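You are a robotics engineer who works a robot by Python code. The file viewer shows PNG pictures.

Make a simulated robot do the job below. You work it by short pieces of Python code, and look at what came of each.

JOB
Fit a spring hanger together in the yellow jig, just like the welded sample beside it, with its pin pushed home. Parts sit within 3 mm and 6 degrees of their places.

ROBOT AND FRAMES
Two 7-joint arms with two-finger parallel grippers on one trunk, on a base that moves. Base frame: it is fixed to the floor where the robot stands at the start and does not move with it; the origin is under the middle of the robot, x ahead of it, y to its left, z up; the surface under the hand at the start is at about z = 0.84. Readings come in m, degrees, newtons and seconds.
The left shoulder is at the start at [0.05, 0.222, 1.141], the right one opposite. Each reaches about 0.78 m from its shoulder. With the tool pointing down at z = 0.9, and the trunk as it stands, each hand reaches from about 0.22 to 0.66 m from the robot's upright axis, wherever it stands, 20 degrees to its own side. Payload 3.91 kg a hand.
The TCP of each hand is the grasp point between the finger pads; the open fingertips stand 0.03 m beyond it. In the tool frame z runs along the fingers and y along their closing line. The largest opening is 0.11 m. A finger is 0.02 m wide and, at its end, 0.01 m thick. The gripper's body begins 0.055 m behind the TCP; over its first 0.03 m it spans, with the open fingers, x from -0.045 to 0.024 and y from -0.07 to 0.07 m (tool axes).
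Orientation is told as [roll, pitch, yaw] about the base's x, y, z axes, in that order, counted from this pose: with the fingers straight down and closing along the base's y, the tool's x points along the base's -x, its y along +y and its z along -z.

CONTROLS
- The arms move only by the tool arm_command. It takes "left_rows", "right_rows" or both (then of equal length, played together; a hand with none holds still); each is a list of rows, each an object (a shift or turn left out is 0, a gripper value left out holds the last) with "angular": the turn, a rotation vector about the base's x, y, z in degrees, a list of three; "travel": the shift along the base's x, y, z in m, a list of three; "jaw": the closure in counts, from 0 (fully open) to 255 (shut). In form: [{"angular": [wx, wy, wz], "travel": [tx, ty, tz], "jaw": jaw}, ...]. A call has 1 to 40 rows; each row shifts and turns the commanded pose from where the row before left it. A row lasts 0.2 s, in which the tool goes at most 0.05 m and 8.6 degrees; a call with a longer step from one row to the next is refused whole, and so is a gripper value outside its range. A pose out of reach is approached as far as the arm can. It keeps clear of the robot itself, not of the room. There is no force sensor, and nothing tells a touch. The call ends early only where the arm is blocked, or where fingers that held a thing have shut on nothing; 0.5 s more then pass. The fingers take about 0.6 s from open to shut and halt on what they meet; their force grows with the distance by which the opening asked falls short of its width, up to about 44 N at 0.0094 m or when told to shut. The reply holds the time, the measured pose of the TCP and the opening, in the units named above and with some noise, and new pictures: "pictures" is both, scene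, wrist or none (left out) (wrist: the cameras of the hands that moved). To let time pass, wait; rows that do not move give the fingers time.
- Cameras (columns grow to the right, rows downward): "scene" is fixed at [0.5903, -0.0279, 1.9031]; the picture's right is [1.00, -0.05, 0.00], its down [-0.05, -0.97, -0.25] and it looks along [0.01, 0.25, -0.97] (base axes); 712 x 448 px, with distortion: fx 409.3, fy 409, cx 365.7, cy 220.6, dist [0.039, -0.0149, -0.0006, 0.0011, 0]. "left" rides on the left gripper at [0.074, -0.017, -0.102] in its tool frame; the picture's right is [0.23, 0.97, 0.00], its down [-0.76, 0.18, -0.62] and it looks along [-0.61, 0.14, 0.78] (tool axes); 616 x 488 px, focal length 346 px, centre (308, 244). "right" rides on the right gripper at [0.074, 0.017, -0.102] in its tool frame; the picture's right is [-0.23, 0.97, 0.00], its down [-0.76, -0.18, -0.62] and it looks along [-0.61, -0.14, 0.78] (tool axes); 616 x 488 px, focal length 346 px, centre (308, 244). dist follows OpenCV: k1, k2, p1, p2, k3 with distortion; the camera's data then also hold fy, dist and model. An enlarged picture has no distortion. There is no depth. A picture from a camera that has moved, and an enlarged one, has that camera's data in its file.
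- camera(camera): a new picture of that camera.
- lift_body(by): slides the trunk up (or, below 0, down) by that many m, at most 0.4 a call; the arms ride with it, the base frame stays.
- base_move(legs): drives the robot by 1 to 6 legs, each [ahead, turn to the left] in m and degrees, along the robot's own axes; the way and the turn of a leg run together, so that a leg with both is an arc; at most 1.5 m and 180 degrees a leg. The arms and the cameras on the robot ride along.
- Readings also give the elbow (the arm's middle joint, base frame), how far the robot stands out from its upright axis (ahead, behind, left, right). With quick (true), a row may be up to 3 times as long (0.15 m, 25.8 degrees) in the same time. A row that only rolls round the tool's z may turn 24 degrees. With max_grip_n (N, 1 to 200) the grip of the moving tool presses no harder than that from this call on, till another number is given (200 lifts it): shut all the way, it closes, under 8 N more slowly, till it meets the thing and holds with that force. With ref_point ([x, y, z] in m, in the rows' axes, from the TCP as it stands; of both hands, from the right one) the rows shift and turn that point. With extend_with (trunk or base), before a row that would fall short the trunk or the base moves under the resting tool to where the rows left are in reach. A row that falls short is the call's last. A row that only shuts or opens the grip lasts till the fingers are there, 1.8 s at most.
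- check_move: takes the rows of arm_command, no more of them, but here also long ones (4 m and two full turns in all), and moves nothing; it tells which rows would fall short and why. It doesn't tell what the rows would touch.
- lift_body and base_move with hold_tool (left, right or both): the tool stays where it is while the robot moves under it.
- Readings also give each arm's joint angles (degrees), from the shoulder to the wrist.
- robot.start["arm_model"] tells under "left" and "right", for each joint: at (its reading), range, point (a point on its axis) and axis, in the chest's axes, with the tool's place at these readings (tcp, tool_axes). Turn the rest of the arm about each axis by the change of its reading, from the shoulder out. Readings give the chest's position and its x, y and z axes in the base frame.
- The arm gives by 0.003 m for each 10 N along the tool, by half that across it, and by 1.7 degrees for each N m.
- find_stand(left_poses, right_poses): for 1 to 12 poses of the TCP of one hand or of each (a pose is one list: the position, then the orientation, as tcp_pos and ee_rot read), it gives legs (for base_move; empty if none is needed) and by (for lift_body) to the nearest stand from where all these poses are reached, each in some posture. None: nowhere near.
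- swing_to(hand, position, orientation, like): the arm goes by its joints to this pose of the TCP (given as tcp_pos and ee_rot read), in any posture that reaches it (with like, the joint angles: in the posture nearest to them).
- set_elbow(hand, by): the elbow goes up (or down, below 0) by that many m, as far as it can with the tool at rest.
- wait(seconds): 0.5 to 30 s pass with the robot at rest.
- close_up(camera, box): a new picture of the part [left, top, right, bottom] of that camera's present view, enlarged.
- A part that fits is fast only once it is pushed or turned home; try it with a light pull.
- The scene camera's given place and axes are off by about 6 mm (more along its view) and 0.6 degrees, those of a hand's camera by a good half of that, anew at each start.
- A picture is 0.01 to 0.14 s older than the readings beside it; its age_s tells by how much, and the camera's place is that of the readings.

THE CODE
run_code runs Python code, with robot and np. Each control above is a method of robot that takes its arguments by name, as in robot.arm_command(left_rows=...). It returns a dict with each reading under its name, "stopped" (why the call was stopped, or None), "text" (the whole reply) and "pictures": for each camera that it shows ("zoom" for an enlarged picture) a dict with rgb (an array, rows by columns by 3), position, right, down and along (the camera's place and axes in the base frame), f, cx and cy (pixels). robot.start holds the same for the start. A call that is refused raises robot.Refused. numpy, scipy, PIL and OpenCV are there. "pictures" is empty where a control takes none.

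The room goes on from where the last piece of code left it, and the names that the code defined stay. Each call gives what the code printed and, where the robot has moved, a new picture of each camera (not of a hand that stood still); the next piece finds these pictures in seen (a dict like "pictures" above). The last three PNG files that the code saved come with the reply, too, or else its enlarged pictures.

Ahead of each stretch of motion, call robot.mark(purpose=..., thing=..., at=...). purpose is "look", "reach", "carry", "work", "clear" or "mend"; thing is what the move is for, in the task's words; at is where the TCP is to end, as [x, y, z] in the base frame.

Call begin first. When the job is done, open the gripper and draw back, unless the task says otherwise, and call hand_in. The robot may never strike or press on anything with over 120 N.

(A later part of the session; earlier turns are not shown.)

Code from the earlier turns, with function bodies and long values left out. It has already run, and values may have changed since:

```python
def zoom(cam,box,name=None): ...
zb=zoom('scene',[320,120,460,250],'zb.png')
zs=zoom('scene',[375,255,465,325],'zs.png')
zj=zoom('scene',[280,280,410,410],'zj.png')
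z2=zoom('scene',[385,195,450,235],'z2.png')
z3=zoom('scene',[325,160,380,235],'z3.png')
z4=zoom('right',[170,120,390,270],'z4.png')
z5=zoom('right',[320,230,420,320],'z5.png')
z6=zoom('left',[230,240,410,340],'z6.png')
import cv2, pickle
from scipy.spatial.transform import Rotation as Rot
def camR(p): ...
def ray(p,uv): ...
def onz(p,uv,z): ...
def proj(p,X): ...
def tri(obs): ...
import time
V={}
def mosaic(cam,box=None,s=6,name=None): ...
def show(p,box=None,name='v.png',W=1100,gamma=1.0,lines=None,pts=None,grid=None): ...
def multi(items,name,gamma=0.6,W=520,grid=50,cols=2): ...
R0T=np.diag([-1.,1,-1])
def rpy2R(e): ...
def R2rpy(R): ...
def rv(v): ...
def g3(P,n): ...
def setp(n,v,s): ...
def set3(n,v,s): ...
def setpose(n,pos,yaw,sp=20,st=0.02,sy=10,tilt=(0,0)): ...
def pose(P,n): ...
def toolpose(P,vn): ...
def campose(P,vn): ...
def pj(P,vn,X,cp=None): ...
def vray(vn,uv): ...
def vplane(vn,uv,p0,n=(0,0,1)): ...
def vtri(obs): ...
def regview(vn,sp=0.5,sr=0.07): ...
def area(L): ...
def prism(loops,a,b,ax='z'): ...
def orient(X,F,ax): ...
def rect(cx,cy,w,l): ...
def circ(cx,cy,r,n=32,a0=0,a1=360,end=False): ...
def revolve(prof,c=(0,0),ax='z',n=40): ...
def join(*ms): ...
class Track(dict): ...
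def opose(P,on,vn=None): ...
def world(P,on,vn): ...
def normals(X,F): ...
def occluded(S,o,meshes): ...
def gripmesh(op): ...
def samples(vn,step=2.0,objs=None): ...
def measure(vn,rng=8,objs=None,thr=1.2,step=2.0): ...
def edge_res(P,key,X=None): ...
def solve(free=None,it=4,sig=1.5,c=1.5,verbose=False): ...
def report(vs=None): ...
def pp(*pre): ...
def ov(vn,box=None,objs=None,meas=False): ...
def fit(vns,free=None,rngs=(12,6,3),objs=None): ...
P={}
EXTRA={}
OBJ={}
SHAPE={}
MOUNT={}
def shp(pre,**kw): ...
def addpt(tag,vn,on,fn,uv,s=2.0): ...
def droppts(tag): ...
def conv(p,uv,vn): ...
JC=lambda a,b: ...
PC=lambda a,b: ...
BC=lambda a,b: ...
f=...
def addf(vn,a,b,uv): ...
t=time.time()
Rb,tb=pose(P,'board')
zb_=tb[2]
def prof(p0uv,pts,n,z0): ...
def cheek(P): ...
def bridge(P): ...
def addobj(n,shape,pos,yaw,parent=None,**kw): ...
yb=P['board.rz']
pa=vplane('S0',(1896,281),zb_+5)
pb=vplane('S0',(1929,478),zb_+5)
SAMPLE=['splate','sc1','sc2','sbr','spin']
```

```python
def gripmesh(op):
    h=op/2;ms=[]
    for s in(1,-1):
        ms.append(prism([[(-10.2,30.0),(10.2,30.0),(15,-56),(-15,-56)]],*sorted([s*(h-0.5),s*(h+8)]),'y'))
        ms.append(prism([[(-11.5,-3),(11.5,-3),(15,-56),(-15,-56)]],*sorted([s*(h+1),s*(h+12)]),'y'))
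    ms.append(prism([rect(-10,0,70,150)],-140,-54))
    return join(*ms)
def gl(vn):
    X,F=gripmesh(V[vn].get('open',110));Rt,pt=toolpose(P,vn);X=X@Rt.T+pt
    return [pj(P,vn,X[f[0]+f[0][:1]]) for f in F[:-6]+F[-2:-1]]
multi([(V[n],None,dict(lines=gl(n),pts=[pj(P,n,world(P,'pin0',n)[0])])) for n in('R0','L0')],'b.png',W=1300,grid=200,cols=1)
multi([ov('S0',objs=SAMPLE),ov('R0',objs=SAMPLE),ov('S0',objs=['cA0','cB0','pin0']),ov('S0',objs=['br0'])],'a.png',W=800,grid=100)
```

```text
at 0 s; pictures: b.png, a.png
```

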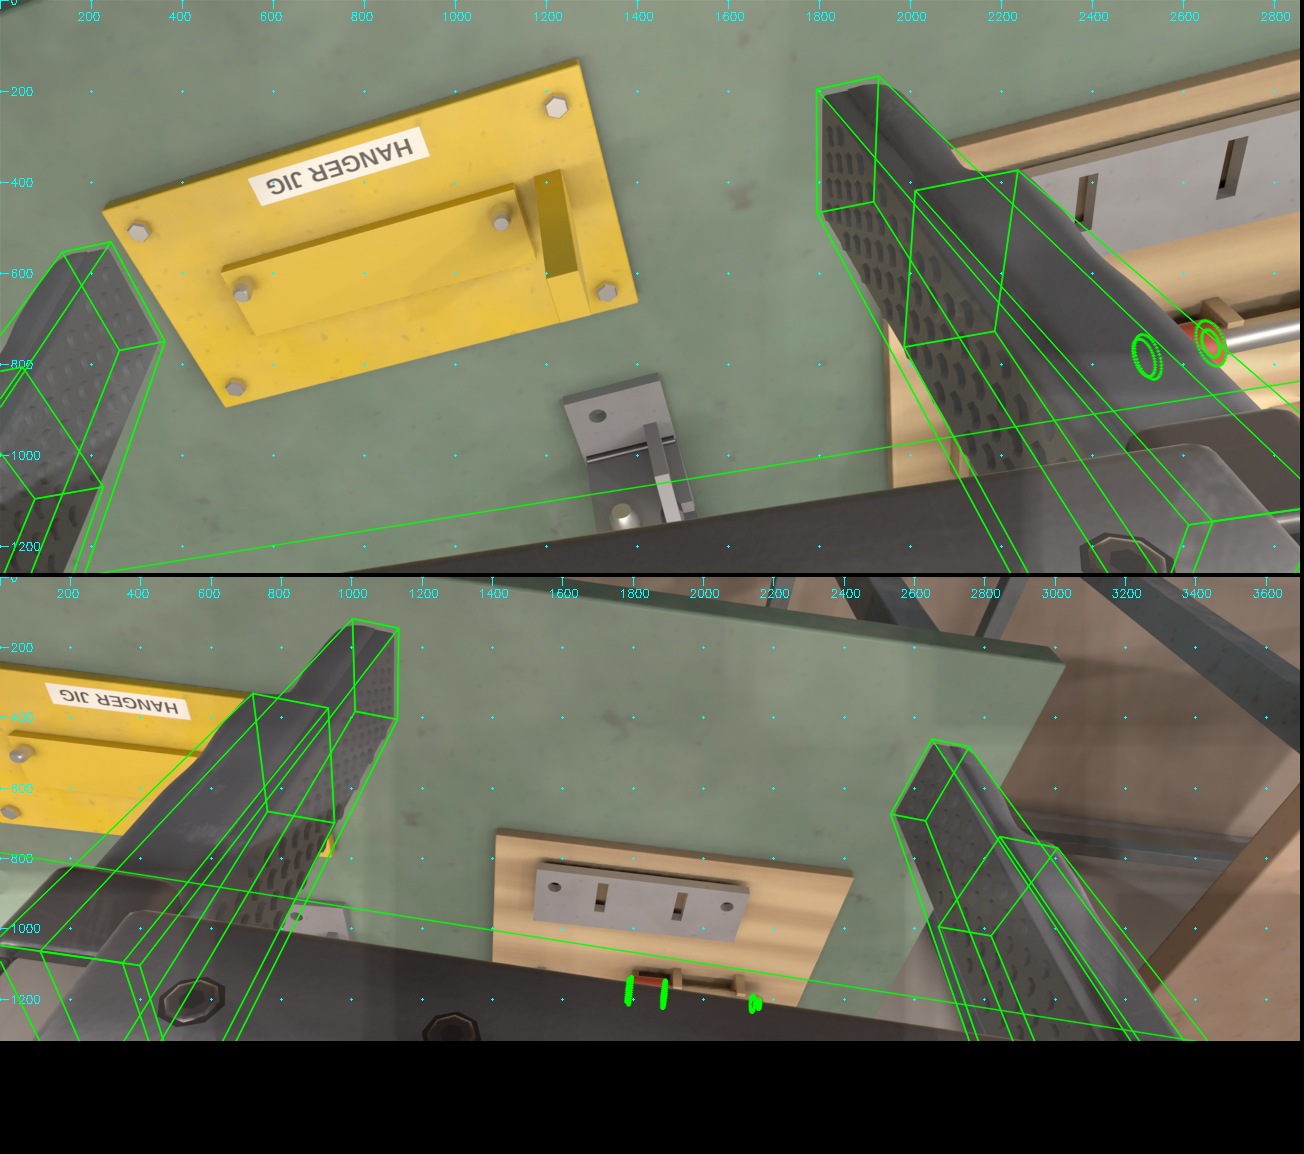

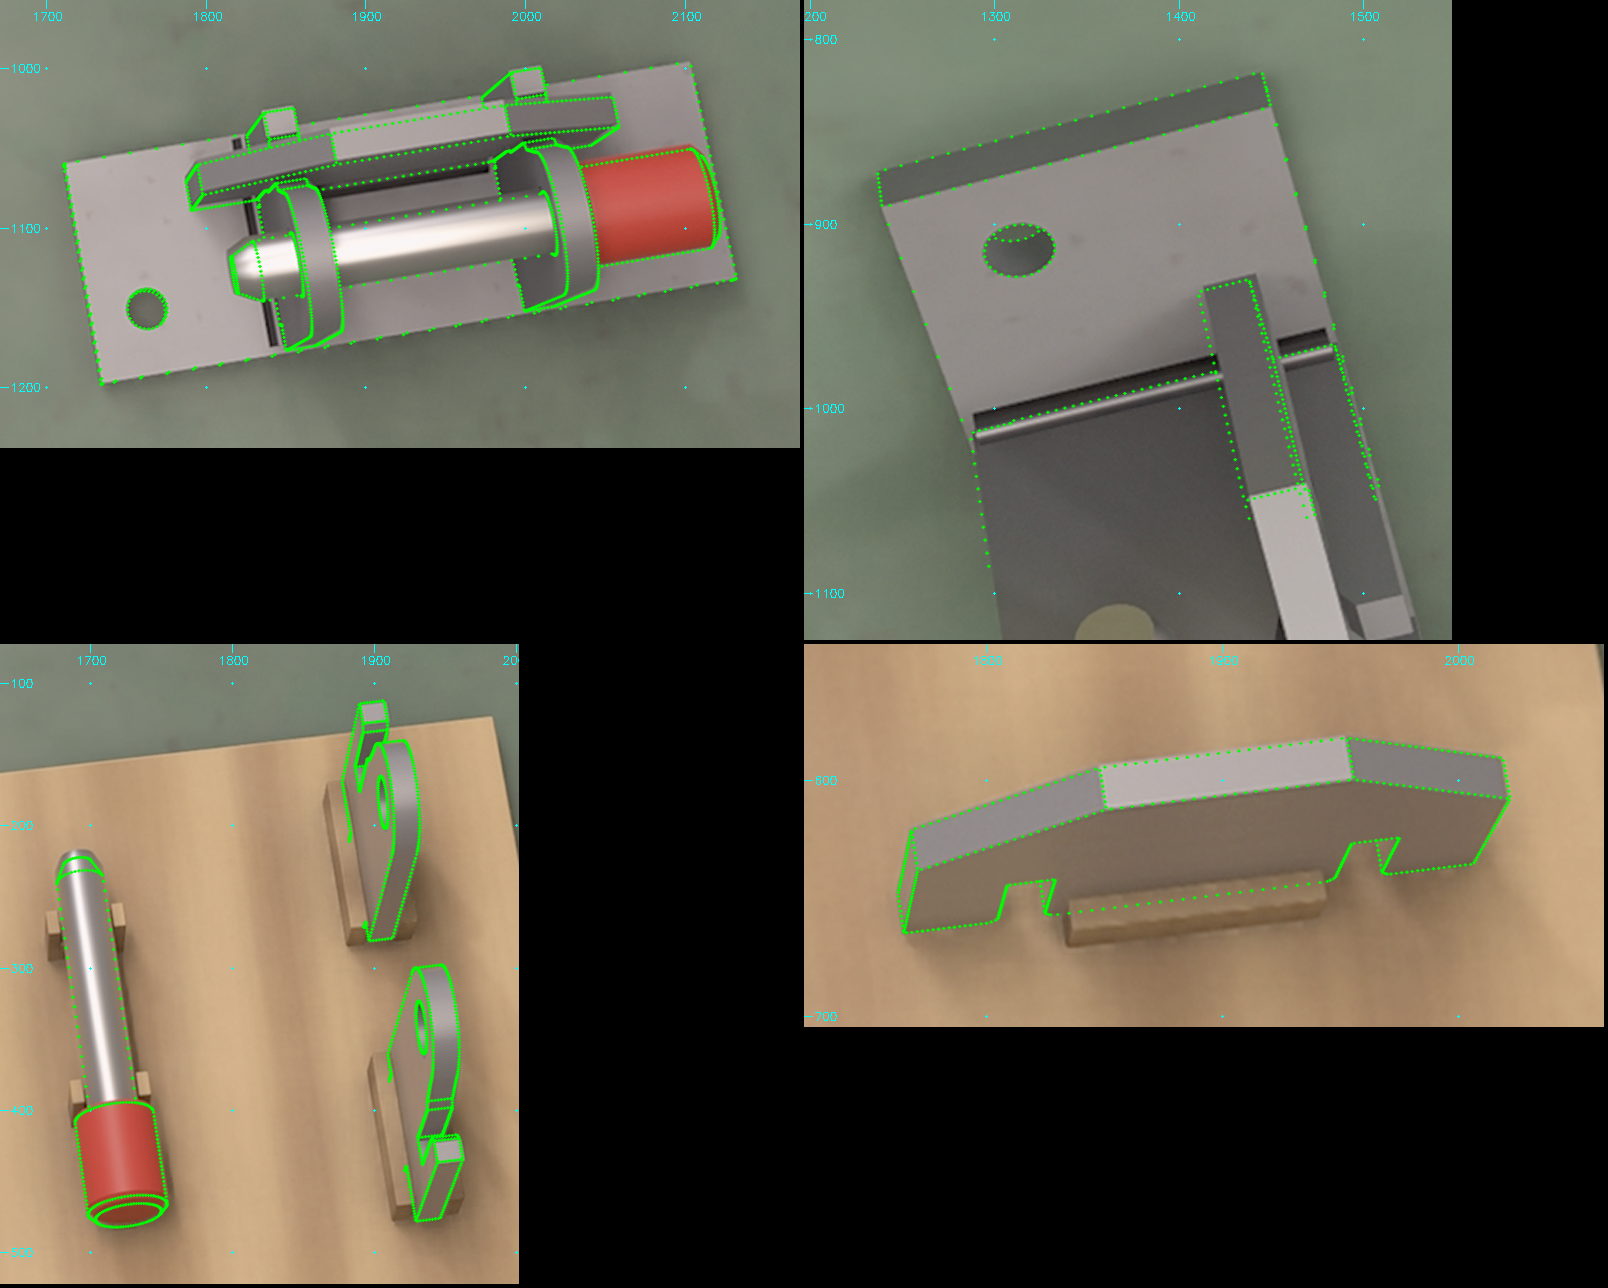

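```python
for vn,uv in[('R0',(1500,1137)),('L0',(1900,1172))]:
    Rt,pt=toolpose(P,vn);print(Rt.T@(vplane(vn,uv,pt+Rt@[0,0,-55.],Rt[:,2])-pt))
def gripmesh(op):
    h=op/2;ms=[]
    for s in(1,-1):
        ms.append(prism([[(-10.2,30.0),(10.2,30.0),(15,-56),(-15,-56)]],*sorted([s*(h-0.5),s*(h+8.3)]),'y'))
        ms.append(prism([[(-11.5,-3),(11.5,-3),(13,-56),(-15,-56)]],*sorted([s*(h+1),s*(h+12.3)]),'y'))
        ms.append(prism([[(-15,-48),(15.5,-48),(15.5,-56),(-15,-56)]],*sorted([s*(h+1),s*(h+15)]),'y'))
    ms.append(prism([rect(-14,0,63,150)],-140,-55))
    return join(*ms)
setp('ck_k',52,4);setp('ck_R',18,2)
def cheek(P):
    g=lambda k:P['ck_'+k]
    n0,n1=g('nx')-g('nw')/2,g('nx')+g('nw')/2;t0,t1=g('tx')-g('tl')/2,g('tx')+g('tl')/2
    L=[(g('x0'),0),(t0,0),(t0,-g('td')+g('tcz')),(t0+g('tc'),-g('td')),(t1-g('tc'),-g('td')),(t1,-g('td')+g('tcz')),(t1,0),(g('x1'),0),(g('x1'),g('hh')),(n1+g('c'),g('hh')),(n1,g('hh')-g('cz')),(n1,g('nb')),(n0,g('nb')),(n0,g('k'))]
    L=np.vstack([L,circ(g('hx'),g('hz'),g('R'),19,0,180,True)])
    return prism([L,circ(g('hx'),g('hz'),g('hr'),32)],-g('t')/2,g('t')/2,'y')
SHAPE['cheek']=cheek
shp('rk_',g=9,w=6,l=50,h=15);shp('rb_',l=48,h=15)
SHAPE['rack']=lambda P:join(*[prism([rect(s*(P['rk_g']+P['rk_w'])/2,0,P['rk_w'],P['rk_l'])],0,P['rk_h']) for s in(1,-1)])
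SHAPE['rackb']=lambda P:join(*[prism([rect(s*(P['rk_g']+P['rk_w'])/2,0,P['rk_w'],P['rb_l'])],0,P['rb_h']) for s in(1,-1)])
for n,o,s,y in[('rkA','cA0','rack',0),('rkB','cB0','rack',0),('rkC','br0','rackb',90)]:
    q=Rb.T@(g3(P,o+'.')-tb);addobj(n,s,[q[0],q[1],0],y,'board',sp=[5,5,0.01],sy=3)
for n in('S0','L0','R0'): V[n]['objs']+=['rkA','rkB','rkC']
P['sbr.x']+=1;P['pn_l']+=1
droppts('i')
fit(['S0','L0','R0'],rngs=(6,4,3,3));report()
pp('scene.','left.','right.','pl_','ck_','br_','pn_','rk_','jig.','plate0.','board.','cA0.','cB0.','br0.','pin0.','sc1.','sc2.','sbr.','spin.')
multi([ov('S0',objs=SAMPLE),ov('R0',objs=SAMPLE),ov('S0',objs=['cA0','cB0','pin0']),ov('L0',objs=['jig'])],'a.png',W=800,grid=100)
```

```text
[ 22.3779  21.3669 -55.    ]
[ 21.714   -5.8413 -55.    ]
('S0', 'jig') 485 med 0.25 out 2% | ('S0', 'plate0') 343 med 0.15 out 1% | ('S0', 'board') 129 med 0.15 out 0% | ('S0', 'cA0') 242 med 0.10 out 0% | ('S0', 'cB0') 260 med 0.09 out 0% | ('S0', 'br0') 297 med 0.08 out 1% | ('S0', 'pin0') 200 med 0.33 out 2% | ('S0', 'splate') 210 med 0.29 out 0% | ('S0', 'sc1') 207 med 0.21 out 5% | ('S0', 'sc2') 206 med 0.18 out 4% | ('S0', 'sbr') 272 med 0.08 out 1% | ('S0', 'spin') 161 med 0.22 out 3% | ('S0', 'rkA') 127 med 0.12 out 0% | ('S0', 'rkB') 121 med 0.11 out 2% | ('S0', 'rkC') 102 med 0.14 out 1% | ('L0', 'jig') 62 med 1.47 out 41% | ('L0', 'plate0') 314 med 0.27 out 0% | ('L0', 'board') 85 med 0.34 out 0% | ('L0', 'br0') 10 med 0.11 out 0% | ('L0', 'pin0') 80 med 0.89 out 16% | ('L0', 'splate') 55 med 0.30 out 0% | ('L0', 'sbr') 17 med 0.42 out 5% | ('R0', 'jig') 494 med 0.37 out 3% | ('R0', 'plate0') 151 med 0.14 out 0% | ('R0', 'board') 45 med 0.15 out 0% | ('R0', 'pin0') 41 med 0.25 out 0% | ('R0', 'splate') 151 med 0.38 out 0% | ('R0', 'sc1') 113 med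 0.26 out 0% | ('R0', 'sc2') 11 med 0.38 out 18% | ('R0', 'sbr') 106 med 0.21 out 2% | ('R0', 'spin') 75 med 0.20 out 5% | ('R0', 'rkA') 6 med 0.26 out 0% | ('R0', 'rkC') 9 med 0.34 out 0% | 
scene. x=0.87(1.79) y=3.47(1.15) z=1.43(2.85) rx=0.26(0.04) ry=-0.56(0.07) rz=0.10(0.09) f=0.05(0.22)
left. x=1.99(0.57) y=-2.57(0.32) z=2.22(1.08) rx=0.39(0.09) ry=-0.52(0.09) rz=0.08(0.08) f=-0.30(0.15)
right. x=-0.99(0.53) y=0.51(0.28) z=2.95(1.07) rx=-0.10(0.08) ry=-0.33(0.09) rz=0.02(0.07) f=-0.22(0.14)
pl_ w=58.54(0.19) l=171.60(0.53) t=8.19(0.07) hx=-12.10(0.06) hy=70.65(0.21) hr=5.30(0.04) sx=-6.05(0.08) sy=32.28(0.10) sl=32.61(0.16) sw=8.51(0.06)
ck_ t=8.13(0.07) x0=-28.38(0.14) x1=29.13(0.11) hx=-10.20(0.12) hz=62.69(0.53) hr=8.31(0.17) R=18.05(0.12) nx=16.38(0.14) nw=8.72(0.24) nb=25.91(0.79) hh=52.50(0.28) c=1.82(0.24) cz=3.00(0.51) tx=-6.00(3.00) tl=31.50(3.00) td=7.00(2.00) tc=2.00(1.00) tcz=2.00(1.00) k=51.09(0.72)
br_ t=8.19(0.06) l=109.02(0.36) h0=44.28(0.35) h1=70.76(0.75) tl=44.46(0.33) ny=32.22(0.14) nw=8.61(0.21) nd=26.57(0.93) c=1.60(0.90) cz=2.35(0.91)
pn_ r=8.06(0.05) R=12.96(0.08) hl=32.42(0.16) l=89.66(0.32) c=1.94(0.12) tr=5.48(0.07) tl=6.89(0.17)
rk_ g=10.36(0.22) w=5.64(0.10) l=52.12(0.36) h=14.98(0.55)
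jig. x=516.68(1.23) y=-54.58(0.77) z=851.48(1.81) rx=0.01(0.02) ry=-0.00(0.02) rz=4.57(0.09)
plate0. x=559.66(1.36) y=327.72(0.81) z=859.98(1.78) rx=-0.00(0.02) ry=0.01(0.02) rz=3.95(0.10)
board. x=658.54(1.63) y=359.72(0.98) z=843.25(1.84) rx=-0.00(0.02) ry=-0.00(0.02) rz=3.91(0.09)
cA0. x=747.86(1.96) y=461.85(2.12) z=851.21(4.02) rx=-0.04(0.17) ry=-0.01(0.40) rz=93.89(0.19)
cB0. x=754.28(1.93) y=366.02(1.65) z=851.21(4.02) rx=-0.01(0.21) ry=0.01(0.40) rz=-86.08(0.20)
br0. x=726.00(1.78) y=263.26(0.87) z=843.25(1.84) rx=-0.09(0.20) ry=-0.01(0.19) rz=93.84(0.13)
pin0. x=657.85(1.63) y=373.17(1.00) z=863.97(1.80) rx=0.37(0.17) ry=0.08(0.99) rz=3.86(0.13)
sc1. x=0.00(0.01) y=32.33(0.15) z=0.00(0.01) rx=-0.00(0.02) ry=0.00(0.02) rz=-0.00(0.02)
sc2. x=-0.00(0.01) y=-32.22(0.15) z=0.00(0.01) rx=-0.00(0.02) ry=0.00(0.02) rz=0.00(0.02)
sbr. x=16.41(0.08) y=-0.01(0.13) z=-0.07(0.24) rx=-0.00(0.02) ry=-0.00(0.02) rz=0.00(0.02)
spin. x=-10.12(0.08) y=-37.03(0.22) z=62.25(0.27) rx=-0.00(0.02) ry=-0.00(0.02) rz=0.00(0.02)
at 0 s; pictures: a.png
```

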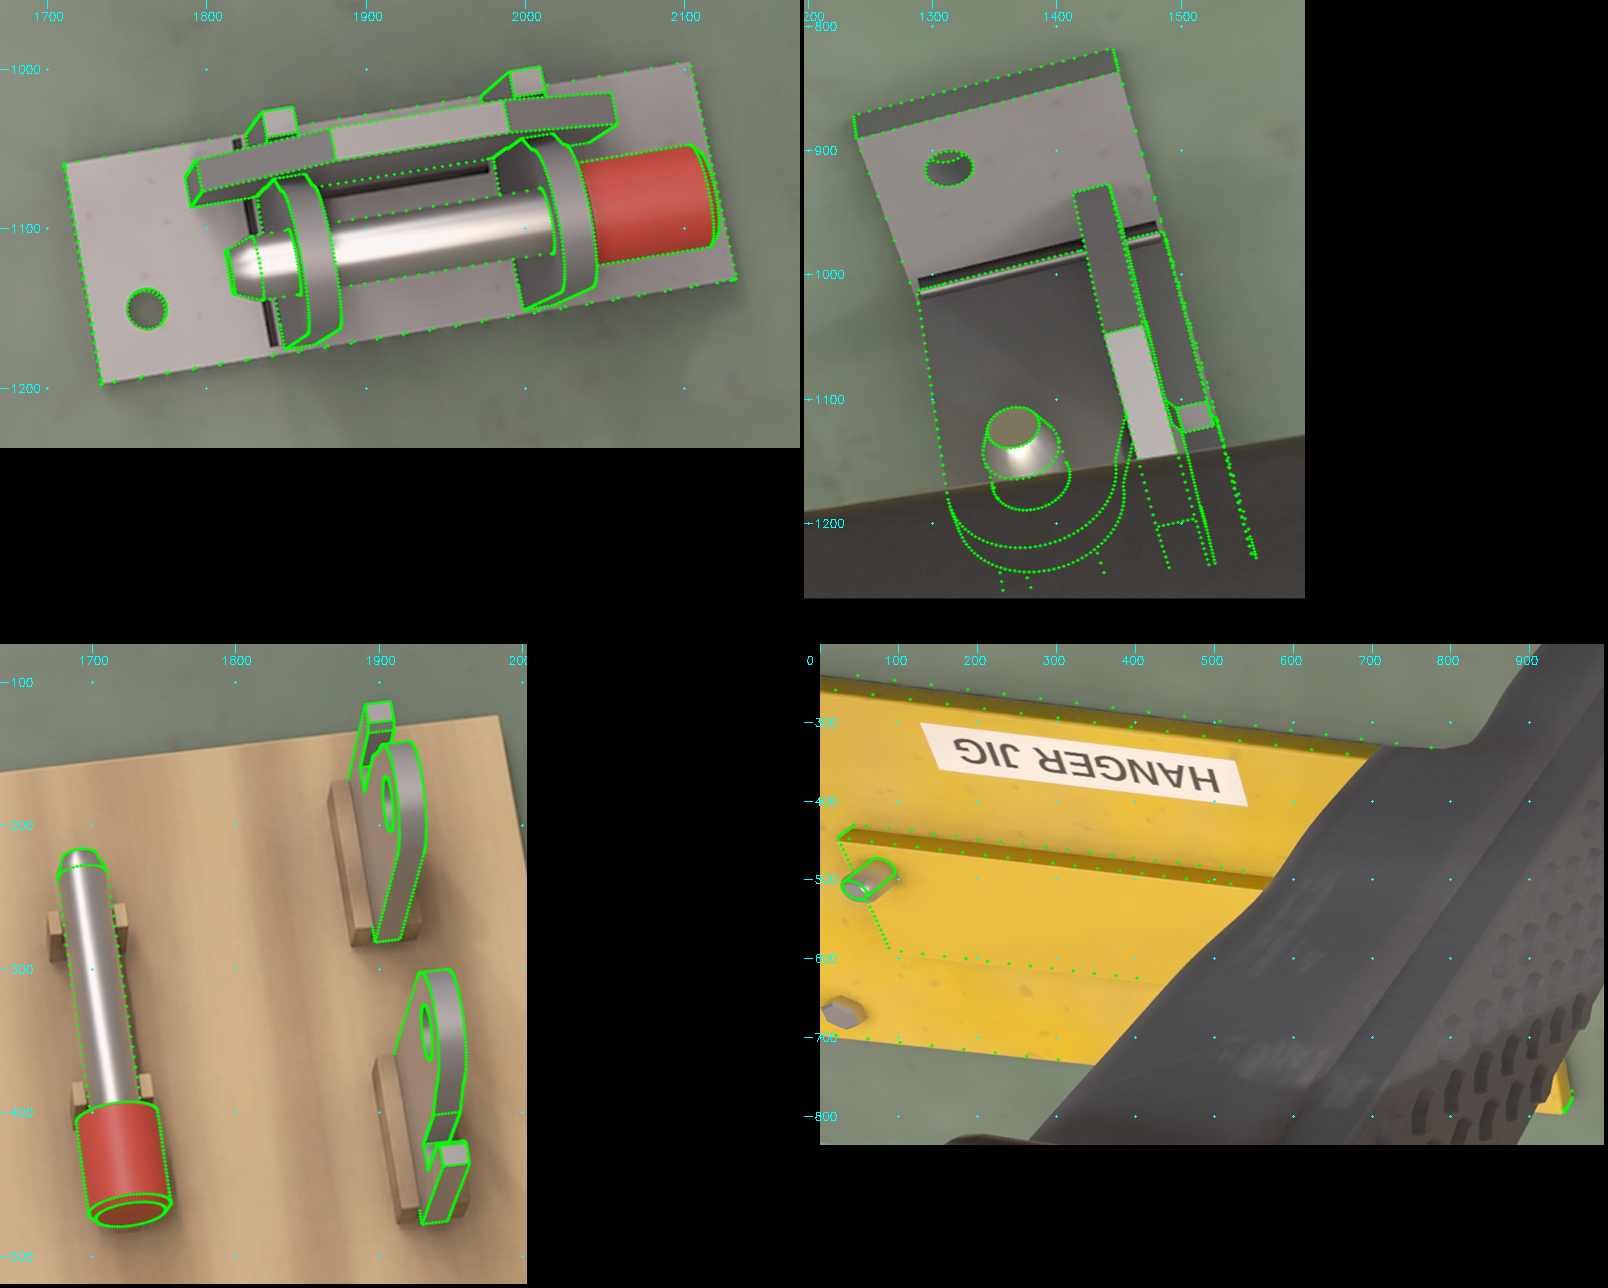

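```python
def gripmesh(op):
    h=op/2;ms=[]
    for s in(1,-1):
        ms.append(prism([[(-10.2,30.0),(10.2,30.0),(15,-56),(-15,-56)]],*sorted([s*(h-0.5),s*(h+8.3)]),'y'))
        ms.append(prism([[(-11.5,-2),(11.5,-2),(14,-56),(-15,-56)]],*sorted([s*(h+1),s*(h+12.3)]),'y'))
        ms.append(prism([[(-15,-48),(15.5,-48),(15.5,-56),(-15,-56)]],*sorted([s*(h+1),s*(h+15)]),'y'))
    ms.append(prism([rect(-11,0,67.4,150)],-140,-55))
    return join(*ms)
measure('L0',9,['jig']);solve(c=10);measure('L0',6,['jig']);solve(c=5)
fit(['S0','L0','R0'],rngs=(4,3));report(['L0'])
pp('scene.','left.','right.','pl_','jig.','plate0.','board.','cA0.','cB0.','br0.','pin0.')
for sg in(1,-1):
    poses=[[.560,.328,.877,0,0,4+90*sg],[.517,-.055,.877,0,0,4.5+90*sg],[.748,.455,.93,0,0,94],[.754,.372,.93,0,0,-86],[.51,-.022,.94,0,0,4.5],[.515,-.087,.94,0,0,4.5],[.726,.263,.925,0,0,4],[.533,-.053,.94,0,0,4.5+90*sg],[.659,.357,.885,0,0,4+90*sg],[.519,-.205,.943,0,0,4.5+90*sg],[.511,-.108,.943,0,0,4.5+90*sg]]
    print(robot.find_stand(left_poses=poses)['text'])
print('table edge',vplane('S0',(941,97),833),vplane('S0',(1067,1850),833))
for z in(0.15,0.3): print('wheels',z,vplane('S0',(915,1040),z*1000),vplane('S0',(905,1630),z*1000))
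for z in(0.6,0.8,0.9): print('yellow',z,vplane('S0',(265,1300),z*1000))
```

```text
('L0', 'jig') 164 med 0.46 out 6% | ('L0', 'plate0') 314 med 0.20 out 0% | ('L0', 'board') 84 med 0.15 out 0% | ('L0', 'pin0') 61 med 0.37 out 1% | ('L0', 'splate') 51 med 0.24 out 0% | ('L0', 'sbr') 7 med 0.10 out 0% | 
scene. x=1.13(1.80) y=3.79(1.15) z=-0.50(2.83) rx=0.25(0.04) ry=-0.59(0.07) rz=0.15(0.09) f=0.07(0.22)
left. x=2.75(0.57) y=-2.53(0.31) z=2.19(1.08) rx=0.20(0.09) ry=-0.60(0.09) rz=0.14(0.07) f=-0.04(0.15)
right. x=-0.90(0.54) y=0.62(0.28) z=2.70(1.08) rx=-0.08(0.08) ry=-0.35(0.09) rz=0.02(0.07) f=-0.08(0.14)
pl_ w=58.35(0.18) l=171.00(0.52) t=8.15(0.07) hx=-12.03(0.06) hy=70.39(0.21) hr=5.28(0.04) sx=-6.02(0.08) sy=32.17(0.10) sl=32.52(0.16) sw=8.47(0.06)
jig. x=516.41(1.23) y=-54.20(0.77) z=853.24(1.79) rx=0.01(0.02) ry=-0.00(0.02) rz=4.56(0.09)
plate0. x=559.52(1.37) y=326.80(0.79) z=861.30(1.76) rx=0.00(0.02) ry=0.00(0.02) rz=3.87(0.10)
board. x=658.07(1.64) y=358.58(0.95) z=844.63(1.82) rx=-0.00(0.02) ry=0.00(0.02) rz=3.83(0.09)
cA0. x=747.18(1.97) y=460.29(2.11) z=852.41(4.04) rx=-0.01(0.17) ry=-0.06(0.41) rz=93.85(0.19)
cB0. x=753.51(1.93) y=364.87(1.64) z=852.41(4.04) rx=-0.03(0.21) ry=0.07(0.40) rz=-86.13(0.20)
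br0. x=725.21(1.78) y=262.37(0.86) z=844.63(1.82) rx=-0.04(0.22) ry=-0.01(0.22) rz=93.81(0.13)
pin0. x=657.40(1.64) y=371.88(0.98) z=865.44(1.78) rx=0.09(0.15) ry=0.04(0.99) rz=3.83(0.13)
legs: [[0.0, 18.4], [0.2372, 0.0], [0.0, -78.4]]
by: -0.2
legs: [[0.0, 18.4], [0.2372, 0.0], [0.0, -78.4]]
by: -0.2
table edge [296.956  563.1777 833.    ] [ 358.402  -215.3956  833.    ]
wheels 0.15 [100.9237 197.1024 150.    ] [ 100.8837 -196.5325  150.    ]
wheels 0.3 [142.9046 178.1692 300.    ] [ 142.868  -181.7756  300.    ]
yellow 0.6 [-106.7823   25.3348  600.    ]
yellow 0.8 [  0.4204  17.7426 800.    ]
yellow 0.9 [ 54.0217  13.9465 900.    ]
at 0 s; pictures: scene
```

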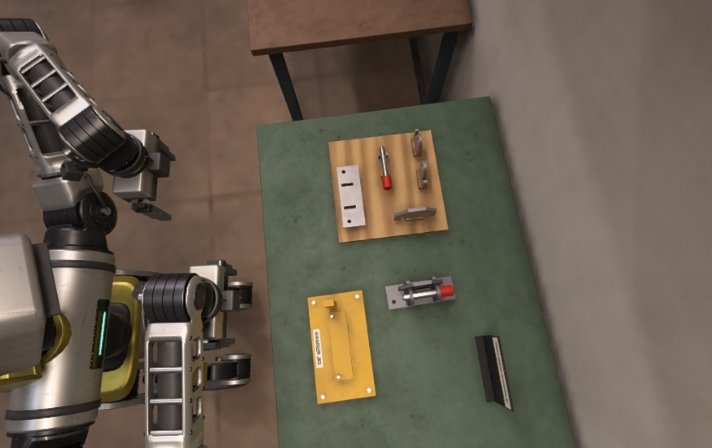

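```python
AM=robot.start['arm_model']
def fk(h,q):
    m=AM[h];R=np.eye(3);t=np.zeros(3);ps=[];ax=[]
    for i in range(7):
        p=np.array(m['point'][i]);a=np.array(m['axis'][i]);a=a/np.linalg.norm(a)
        ps.append(R@p+t);ax.append(R@a);Ri=rv(a*(q[i]-m['at'][i]));t=R@(p-Ri@p)+t;R=R@Ri
    return R@np.array(m['tcp'])+t,R@np.array(m['tool_axes']).T,np.array(ps),np.array(ax)
for h in AM:
    p,R,ps,ax=fk(h,np.zeros(7));print(h,p,'\n',R,'\n',np.c_[ps,ax])
def ik(h,pos,R,q0,it=60,center=0.3):
    rg=np.array(AM[h]['range']);mid=rg.mean(1);hw=(rg[:,1]-rg[:,0])/2;q=np.array(q0,float)
    for k in range(it):
        p,Rq,ps,ax=fk(h,q);e=np.r_[pos-p,0.3*cv2.Rodrigues(R@Rq.T)[0].ravel()]
        J=np.r_[np.cross(ax,p-ps).T,0.3*ax.T];Ji=J.T@np.linalg.inv(J@J.T+1e-4*np.eye(6))
        dq=np.degrees(Ji@e)
        if k<it-10: dq+=(np.eye(7)-np.linalg.pinv(J)@J)@(center*20*(np.exp(-(q-rg[:,0])/12)-np.exp(-(rg[:,1]-q)/12)))
        q=np.clip(q+dq*min(1,15/np.abs(dq).max()),rg[:,0],rg[:,1])
    return q,np.linalg.norm(e),np.minimum(q-rg[:,0],rg[:,1]-q).min(),ps[3]
def tochest(st,pose):
    Rz=rv([0,0,-st[2]]);return Rz@(np.array(pose[:3])-[st[0],st[1],1.1413+st[3]]),Rz@rpy2R(pose[3:])
key=dict(plate=[.560,.328,.877],jig=[.517,-.055,.877],A=[.748,.455,.93],Aup=[.748,.455,1.0],jigup=[.515,-.087,1.04],pin=[.659,.357,.885],pinstart=[.519,-.205,.943],pinup=[.53,-.205,1.0])
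for st in [(.225,.075,-60,-.2),(.15,.05,-20,0),(.17,.03,-25,0),(.17,.03,-25,.09),(.17,.03,-25,-.1),(.17,.03,-40,0),(.17,.0,-30,0)]:
    print(st)
    for k,v in key.items():
        q,e,m,el=ik('left',*tochest(st,v+[0,0,4]),AM['left']['at']);print('   ',k,np.round(q),'err %.3f marg %.0f'%(e,m),el)
```

```text
left [ 0.05    0.2222 -0.7756] 
 [[-1.      0.0001 -0.0001]
 [ 0.0001  1.     -0.    ]
 [ 0.0001 -0.     -1.    ]] 
 [[ 0.05    0.1578  0.      0.     -1.      0.    ]
 [ 0.05    0.2222  0.      1.      0.     -0.    ]
 [ 0.05    0.2222 -0.0894  0.0001 -0.      1.    ]
 [ 0.07    0.2222 -0.2976  0.     -1.      0.    ]
 [ 0.05    0.2222 -0.3898  0.     -0.      1.    ]
 [ 0.05    0.2222 -0.5856 -0.     -1.     -0.0001]
 [ 0.05    0.2222 -0.6406  0.0001  0.      1.    ]]
right [ 0.0501 -0.2222 -0.7757] 
 [[-1.     -0.0002 -0.0001]
 [-0.0002  1.      0.0001]
 [ 0.0001  0.0001 -1.    ]] 
 [[ 0.05   -0.1578  0.      0.     -1.      0.    ]
 [ 0.05   -0.2222  0.     -1.      0.      0.0001]
 [ 0.05   -0.2223 -0.0893 -0.      0.     -1.    ]
 [ 0.0701 -0.2222 -0.2976  0.0001 -1.      0.    ]
 [ 0.0502 -0.2222 -0.3897  0.0001 -0.     -1.    ]
 [ 0.0501 -0.2223 -0.5857  0.     -1.     -0.0001]
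 [ 0.0502 -0.2222 -0.6407 -0.0001  0.0001 -1.    ]]
(0.225, 0.075, -60, -0.2)
    plate [111.  45.  48. 137.  61.  97.  55.] err 0.000 marg 7 [0.2328 0.4427 0.0834]
    jig [-19. 130.  47. 138. -49.  75. -50.] err 0.000 marg 6 [0.131  0.4392 0.188 ]
    A [ 45.  79.  78.  80. 117. 115.  99.] err 0.171 marg 0 [ 0.0767  0.5184 -0.0228]
    Aup [  6.  95. 104.  60. 129. 115. 105.] err 0.219 marg 0 [0.0401 0.5163 0.049 ]
    jigup [-16. 139.  61. 108. -34.  99. -58.] err 0.000 marg 8 [0.1264 0.4026 0.225 ]
    pin [112.  41.  57. 119.  67.  97.  78.] err 0.000 marg 18 [0.2445 0.43   0.0894]
    pinstart [-47. 147.  73. 101. -54.  91. -53.] err 0.006 marg 0 [0.2443 0.3683 0.1729]
    pinup [-44. 147.  75.  92. -51. 100. -57.] err 0.016 marg 0 [0.233  0.3681 0.1849]
(0.15, 0.05, -20, 0)
    plate [  18.  100.  -40.  124.  -95.   67. -126.] err 0.000 marg 20 [0.0526 0.5176 0.0414]
    jig [-66. 147.  59. 109. -83.  60. -69.] err 0.158 marg 0 [0.2908 0.3699 0.0959]
    A [ -54.  113.   28.   63.  -64.   72. -172.] err 0.000 marg 0 [0.1618 0.4926 0.0581]
    Aup [ -46.  113.   32.   62.  -69.   84. -171.] err 0.000 marg 1 [0.151  0.493  0.0738]
    jigup [-66. 147.  81. 101. -69.  84. -74.] err 0.136 marg 0 [0.2891 0.3677 0.1031]
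    pin [  19.   79.  -23.  100. -101.   89. -142.] err 0.000 marg 26 [ 0.0892  0.5125 -0.0563]
    pinstart [-66. 147.  72.  92. -74.  69. -69.] err 0.313 marg 0 [0.2901 0.3684 0.0999]
    pinup [-66. 147.  77.  88. -70.  77. -73.] err 0.299 marg 0 [0.2896 0.368  0.1015]
(0.17, 0.03, -25, 0)
    plate [ -48.   56.   47.  129. -111.   99. -139.] err 0.000 marg 15 [-0.0552  0.4768 -0.1145]
    jig [-66. 147.  56. 118. -87.  58. -62.] err 0.098 marg 0 [0.2909 0.3704 0.0949]
    A [  18.   85.  -15.   70.  -95.   91. -170.] err 0.000 marg 2 [ 0.0779  0.5183 -0.0235]
    Aup [ -11.   99.    8.   69.  -81.   90. -170.] err 0.000 marg 2 [0.0789 0.5159 0.0438]
    jigup [-65. 147.  80. 110. -68.  83. -68.] err 0.068 marg 0 [0.2866 0.3678 0.1088]
    pin [ -34.   71.   35.  106. -105.   94. -146.] err 0.000 marg 21 [ 0.0167  0.508  -0.0788]
    pinstart [-66. 147.  71.  97. -75.  69. -65.] err 0.247 marg 0 [0.2901 0.3685 0.0996]
    pinup [-66. 147.  76.  93. -71.  77. -69.] err 0.230 marg 0 [0.2897 0.368  0.1014]
(0.17, 0.03, -25, 0.09)
    plate [ -43.   52.   29.  121. -124.   88. -142.] err 0.000 marg 23 [-0.059   0.4612 -0.1413]
    jig [-66. 147.  46. 115. -98.  47. -55.] err 0.182 marg 0 [0.2909 0.3723 0.0919]
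    A [  14.   78.  -18.   65.  -99.   81. -172.] err 0.000 marg 0 [ 0.0851  0.5115 -0.0639]
    Aup [  15.   84.  -14.   69.  -96.   88. -170.] err 0.000 marg 2 [ 0.0784  0.5175 -0.0312]
    jigup [-66. 147.  68. 114. -77.  70. -65.] err 0.093 marg 0 [0.2903 0.3687 0.0989]
    pin [ -26.   68.   15.   99. -112.   81. -148.] err 0.000 marg 24 [ 0.0209  0.4997 -0.1056]
    pinstart [-66. 147.  62.  99. -82.  58. -61.] err 0.292 marg 0 [0.2907 0.3696 0.0967]
    pinup [-66. 147.  67.  96. -76.  65. -66.] err 0.260 marg 0 [0.2904 0.3689 0.0983]
(0.17, 0.03, -25, -0.1)
    plate [ -53.   64.   70.  131.  -93.  111. -133.] err 0.000 marg 4 [-0.0358  0.4981 -0.0743]
    jig [-66. 147.  71. 118. -75.  74. -67.] err 0.037 marg 0 [0.2901 0.3685 0.0996]
    A [ -11.  101.   10.   68.  -80.   94. -171.] err 0.000 marg 1 [0.0808 0.5135 0.0566]
    Aup [ -14.  108.   18.   61.  -76.  101. -172.] err 0.008 marg 0 [0.0913 0.504  0.0888]
    jigup [-54. 147.  84. 101. -56.  92. -74.] err 0.077 marg 0 [0.2613 0.3676 0.1523]
    pin [ -39.   77.   54.  107.  -96.  107. -144.] err 0.000 marg 8 [ 0.028   0.5161 -0.0465]
    pinstart [-66. 147.  81.  93. -69.  83. -68.] err 0.226 marg 0 [0.2891 0.3677 0.1031]
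    pinup [-64. 147.  85.  87. -64.  89. -72.] err 0.226 marg 0 [0.2852 0.3676 0.1118]
(0.17, 0.03, -40, 0)
    plate [ -57.   29.   68.  132. -114.  105. -152.] err 0.000 marg 9 [-0.1567  0.3837 -0.142 ]
    jig [-63. 145.  42. 129. -91.  52. -51.] err 0.000 marg 2 [0.2798 0.3826 0.1023]
    A [ -58.   65.   74.   75. -106.   99. -172.] err 0.019 marg 0 [-0.0375  0.5004 -0.0628]
    Aup [ -61.   69.   87.   74. -107.  110. -172.] err 0.021 marg 0 [-0.0266  0.507  -0.0447]
    jigup [-47. 142.  62. 123. -62.  74. -64.] err 0.000 marg 5 [0.2368 0.3928 0.1581]
    pin [ -53.   47.   66.  110. -112.  102. -156.] err 0.000 marg 13 [-0.0958  0.4525 -0.1212]
    pinstart [-66. 147.  66. 102. -75.  69. -61.] err 0.114 marg 0 [0.2905 0.369  0.098 ]
    pinup [-66. 147.  73.  99. -71.  79. -64.] err 0.089 marg 0 [0.29   0.3683 0.1003]
(0.17, 0.0, -30, 0)
    plate [ -53.   44.   59.  128. -113.  103. -150.] err 0.000 marg 12 [-0.1069  0.4403 -0.1297]
    jig [-66. 147.  49. 126. -90.  56. -58.] err 0.019 marg 0 [0.2909 0.3717 0.0928]
    A [ -40.   80.   48.   66. -100.   94. -172.] err 0.026 marg 0 [ 0.0368  0.5179 -0.0369]
    Aup [ -39.   83.   59.   65. -103.  105. -172.] err 0.030 marg 0 [ 0.0457  0.5197 -0.0217]
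    jigup [-53. 147.  68. 119. -63.  76. -69.] err 0.002 marg 0 [0.2618 0.3688 0.1505]
    pin [ -46.   61.   53.  104. -108.   98. -155.] err 0.000 marg 17 [-0.0346  0.4903 -0.0996]
    pinstart [-66. 147.  69. 102. -75.  69. -64.] err 0.166 marg 0 [0.2903 0.3687 0.0989]
    pinup [-66. 147.  75.  99. -72.  78. -68.] err 0.145 marg 0 [0.2898 0.3681 0.1011]
at 0 s; pictures: none, as the robot has not moved
```

```python
def wrap(a): return (np.asarray(a)+180)%360-180
def allik(h,pos,R,n=72):
    s=1 if h=='left' else -1
    S=np.array([0.05,0.2222*s,0]);W=pos-0.19*R[:,2];d=np.linalg.norm(W-S)
    u=np.array([0.02,0,-0.2976]);f=np.array([-0.02,0,-0.288]);a,b=np.linalg.norm(u),np.linalg.norm(f)
    c=(d*d-a*a-b*b)/(2*a*b)
    if abs(c)>1: return np.zeros((0,7)),np.zeros(0),np.zeros((0,3))
    q4=np.degrees(np.arccos(c)+np.arctan(0.02/0.2976)+np.arctan(0.02/0.288))
    R4=rv([0,-q4,0]);w0=(u+R4@f)/d;w=(W-S)/d
    Ra=Rot.align_vectors([w],[w0])[0]
    Rs=Rot.from_rotvec(np.outer(np.linspace(-np.pi,np.pi,n,endpoint=False),w))*Ra
    e=Rs.as_euler('YXZ',degrees=True);el=S+Rs.apply(u)
    ew=((Rs*Rot.from_matrix(R4)).inv()*Rot.from_matrix(R@R0T)).as_euler('ZYZ',degrees=True)
    Q=[]
    for e_ in(e,np.c_[e[:,0]+180,180-e[:,1],e[:,2]+180]):
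        for w_ in(ew,np.c_[ew[:,0]+180,-ew[:,1],ew[:,2]+180]):
            Q.append(wrap(np.c_[-e_[:,0],s*e_[:,1],s*e_[:,2],np.full(n,q4),s*w_[:,0],-w_[:,1],s*w_[:,2]]))
    Q=np.vstack(Q);rg=np.array(AM[h]['range']);M=np.minimum(Q-rg[:,0],rg[:,1]-Q)
    return Q,M,np.tile(el,(4,1))
import warnings;warnings.filterwarnings('ignore')
def best(h,st,pose,n=72):
    Q,M,E=allik(h,*tochest(st,pose),n)
    if not len(Q): return None,-99,None
    m=M[:,:6].min(1);m[(Q[:,1]>90)|(Q[:,5]<0)|(Q[:,0]<30)]=-98
    i=m.argmax();return Q[i],m[i],E[i]
q,m,e=best('left',(.17,.03,-25,0),key['pin']+[0,0,4]);print(q,fk('left',q)[0],tochest((.17,.03,-25,0),key['pin']+[0,0,4])[0])
res=[]
for x in(.13,.16,.19):
  for y in(-.02,.02,.06,.1):
    for hd in(0,-10,-20,-30,-40):
      for dz in(-.05,0,.08):
        st=(x,y,hd,dz);r=[best('left',st,v+[0,0,4],36) for v in key.values()]
        if min(a[1] for a in r)>0: res.append((round(min(a[1] for a in r),1),round(min(a[0][3] for a in r)),st))
res.sort(reverse=True)
for r in res[:40]: print(r)
for st in [(.17,.03,-20,0),(.17,.03,-20,0.08)]:
    print(st)
    for k,v in key.items():
        q,m,el=best('left',st,v+[0,0,4]);print('   ',k,np.round(q),'marg %.0f'%(m),el)
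```

```text
[109.0227   3.9408 118.8106 105.8392  77.3753  56.9115 107.9154] [ 0.305   0.503  -0.2563] [ 0.305   0.503  -0.2563]
(np.float64(24.5), 52, (0.13, 0.02, -30, 0.08))
(np.float64(24.3), 39, (0.13, -0.02, -30, 0.08))
(np.float64(24.1), 27, (0.13, -0.02, -20, -0.05))
(np.float64(23.6), 51, (0.16, -0.02, -20, 0))
(np.float64(23.1), 26, (0.13, -0.02, -20, 0.08))
(np.float64(23.0), 33, (0.13, -0.02, -20, 0))
(np.float64(22.8), 63, (0.16, 0.02, -30, 0.08))
(np.float64(22.5), 46, (0.16, -0.02, -20, 0.08))
(np.float64(22.3), 64, (0.13, 0.06, -40, 0.08))
(np.float64(22.0), 55, (0.13, 0.02, -40, 0.08))
(np.float64(22.0), 47, (0.16, -0.02, -20, -0.05))
(np.float64(21.9), 59, (0.19, -0.02, -20, 0.08))
(np.float64(21.8), 55, (0.13, 0.02, -30, 0))
(np.float64(21.6), 44, (0.13, -0.02, -30, 0))
(np.float64(21.1), 60, (0.13, 0.06, -30, 0.08))
(np.float64(20.0), 52, (0.13, 0.02, -30, -0.05))
(np.float64(19.8), 39, (0.13, -0.02, -30, -0.05))
(np.float64(19.6), 53, (0.16, -0.02, -30, 0.08))
(np.float64(19.2), 71, (0.16, 0.06, -30, 0.08))
(np.float64(19.1), 72, (0.13, 0.1, -40, 0.08))
(np.float64(18.9), 59, (0.13, 0.02, -40, 0))
(np.float64(18.9), 42, (0.13, 0.02, -20, -0.05))
(np.float64(18.4), 60, (0.16, 0.02, -20, 0))
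(np.float64(18.2), 64, (0.13, 0.06, -30, 0))
(np.float64(18.2), 47, (0.13, 0.02, -20, 0))
(np.float64(18.0), 62, (0.19, -0.02, -20, 0))
(np.float64(18.0), 57, (0.16, 0.02, -20, -0.05))
(np.float64(17.9), 42, (0.13, 0.02, -20, 0.08))
(np.float64(17.8), 66, (0.16, 0.02, -40, 0.08))
(np.float64(17.7), 73, (0.19, 0.02, -30, 0.08))
(np.float64(17.3), 57, (0.16, 0.02, -20, 0.08))
(np.float64(17.2), 68, (0.19, 0.02, -20, 0.08))
(np.float64(17.1), 74, (0.16, 0.06, -40, 0.08))
(np.float64(17.0), 55, (0.13, 0.02, -40, -0.05))
(np.float64(16.7), 57, (0.16, -0.02, -30, 0))
(np.float64(16.4), 61, (0.13, 0.06, -30, -0.05))
(np.float64(16.1), 59, (0.19, -0.02, -20, -0.05))
(np.float64(16.0), 66, (0.16, 0.02, -30, 0))
(np.float64(15.8), 57, (0.13, 0.1, -30, 0))
(np.float64(15.8), 56, (0.13, 0.1, -30, 0.08))
(0.17, 0.03, -20, 0)
    plate [119.  -4. 130. 127.  85.  44.  93.] marg 17 [0.3179 0.2176 0.1311]
    jig [ 84.  24. -98. 111. -99.  82. -67.] marg 33 [ 0.329   0.323  -0.0309]
    A [100.  17. 107.  66.  72.  76. 125.] marg 39 [0.3265 0.325  0.044 ]
    Aup [114.  17. 110.  66.  57.  77. 129.] marg 37 [0.3081 0.3285 0.1051]
    jigup [ 124.   15. -109.  104.  -60.   74.  -76.] marg 38 [0.297  0.2805 0.1567]
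    pin [111.  -1. 123. 103.  74.  55. 113.] marg 22 [0.3327 0.2351 0.0943]
    pinstart [ 88.  -4. -89.  77. -92.  90. -75.] marg 19 [ 0.3452  0.1802 -0.0089]
    pinup [ 98.  -4. -90.  74. -82.  91. -77.] marg 19 [0.3427 0.1807 0.0397]
(0.17, 0.03, -20, 0.08)
    plate [ 97.  -7. 130. 120. 106.  53.  88.] marg 16 [0.3466 0.1997 0.0215]
    jig [  77.   21. -106.  105. -107.   74.  -68.] marg 39 [ 0.3262  0.3126 -0.0674]
    A [  83.   76. -102.   63.  -82.   72. -171.] marg 43 [ 0.1372  0.507  -0.0156]
    Aup [ 99.  17. 108.  66.  73.  75. 125.] marg 39 [0.3271 0.3258 0.0378]
    jigup [ 106.   16. -105.  107.  -78.   76.  -69.] marg 37 [0.3313 0.2871 0.0749]
    pin [  31.   84.  -54.   97.  -99.   68. -143.] marg 47 [ 0.0845  0.5164 -0.0351]
    pinstart [  76.   -5.  -90.   74. -104.   88.  -77.] marg 18 [ 0.336   0.1775 -0.0718]
    pinup [ 86.  -4. -91.  75. -94.  88. -77.] marg 19 [ 0.3446  0.1812 -0.0221]
at 0 s; pictures: none, as the robot has not moved
```

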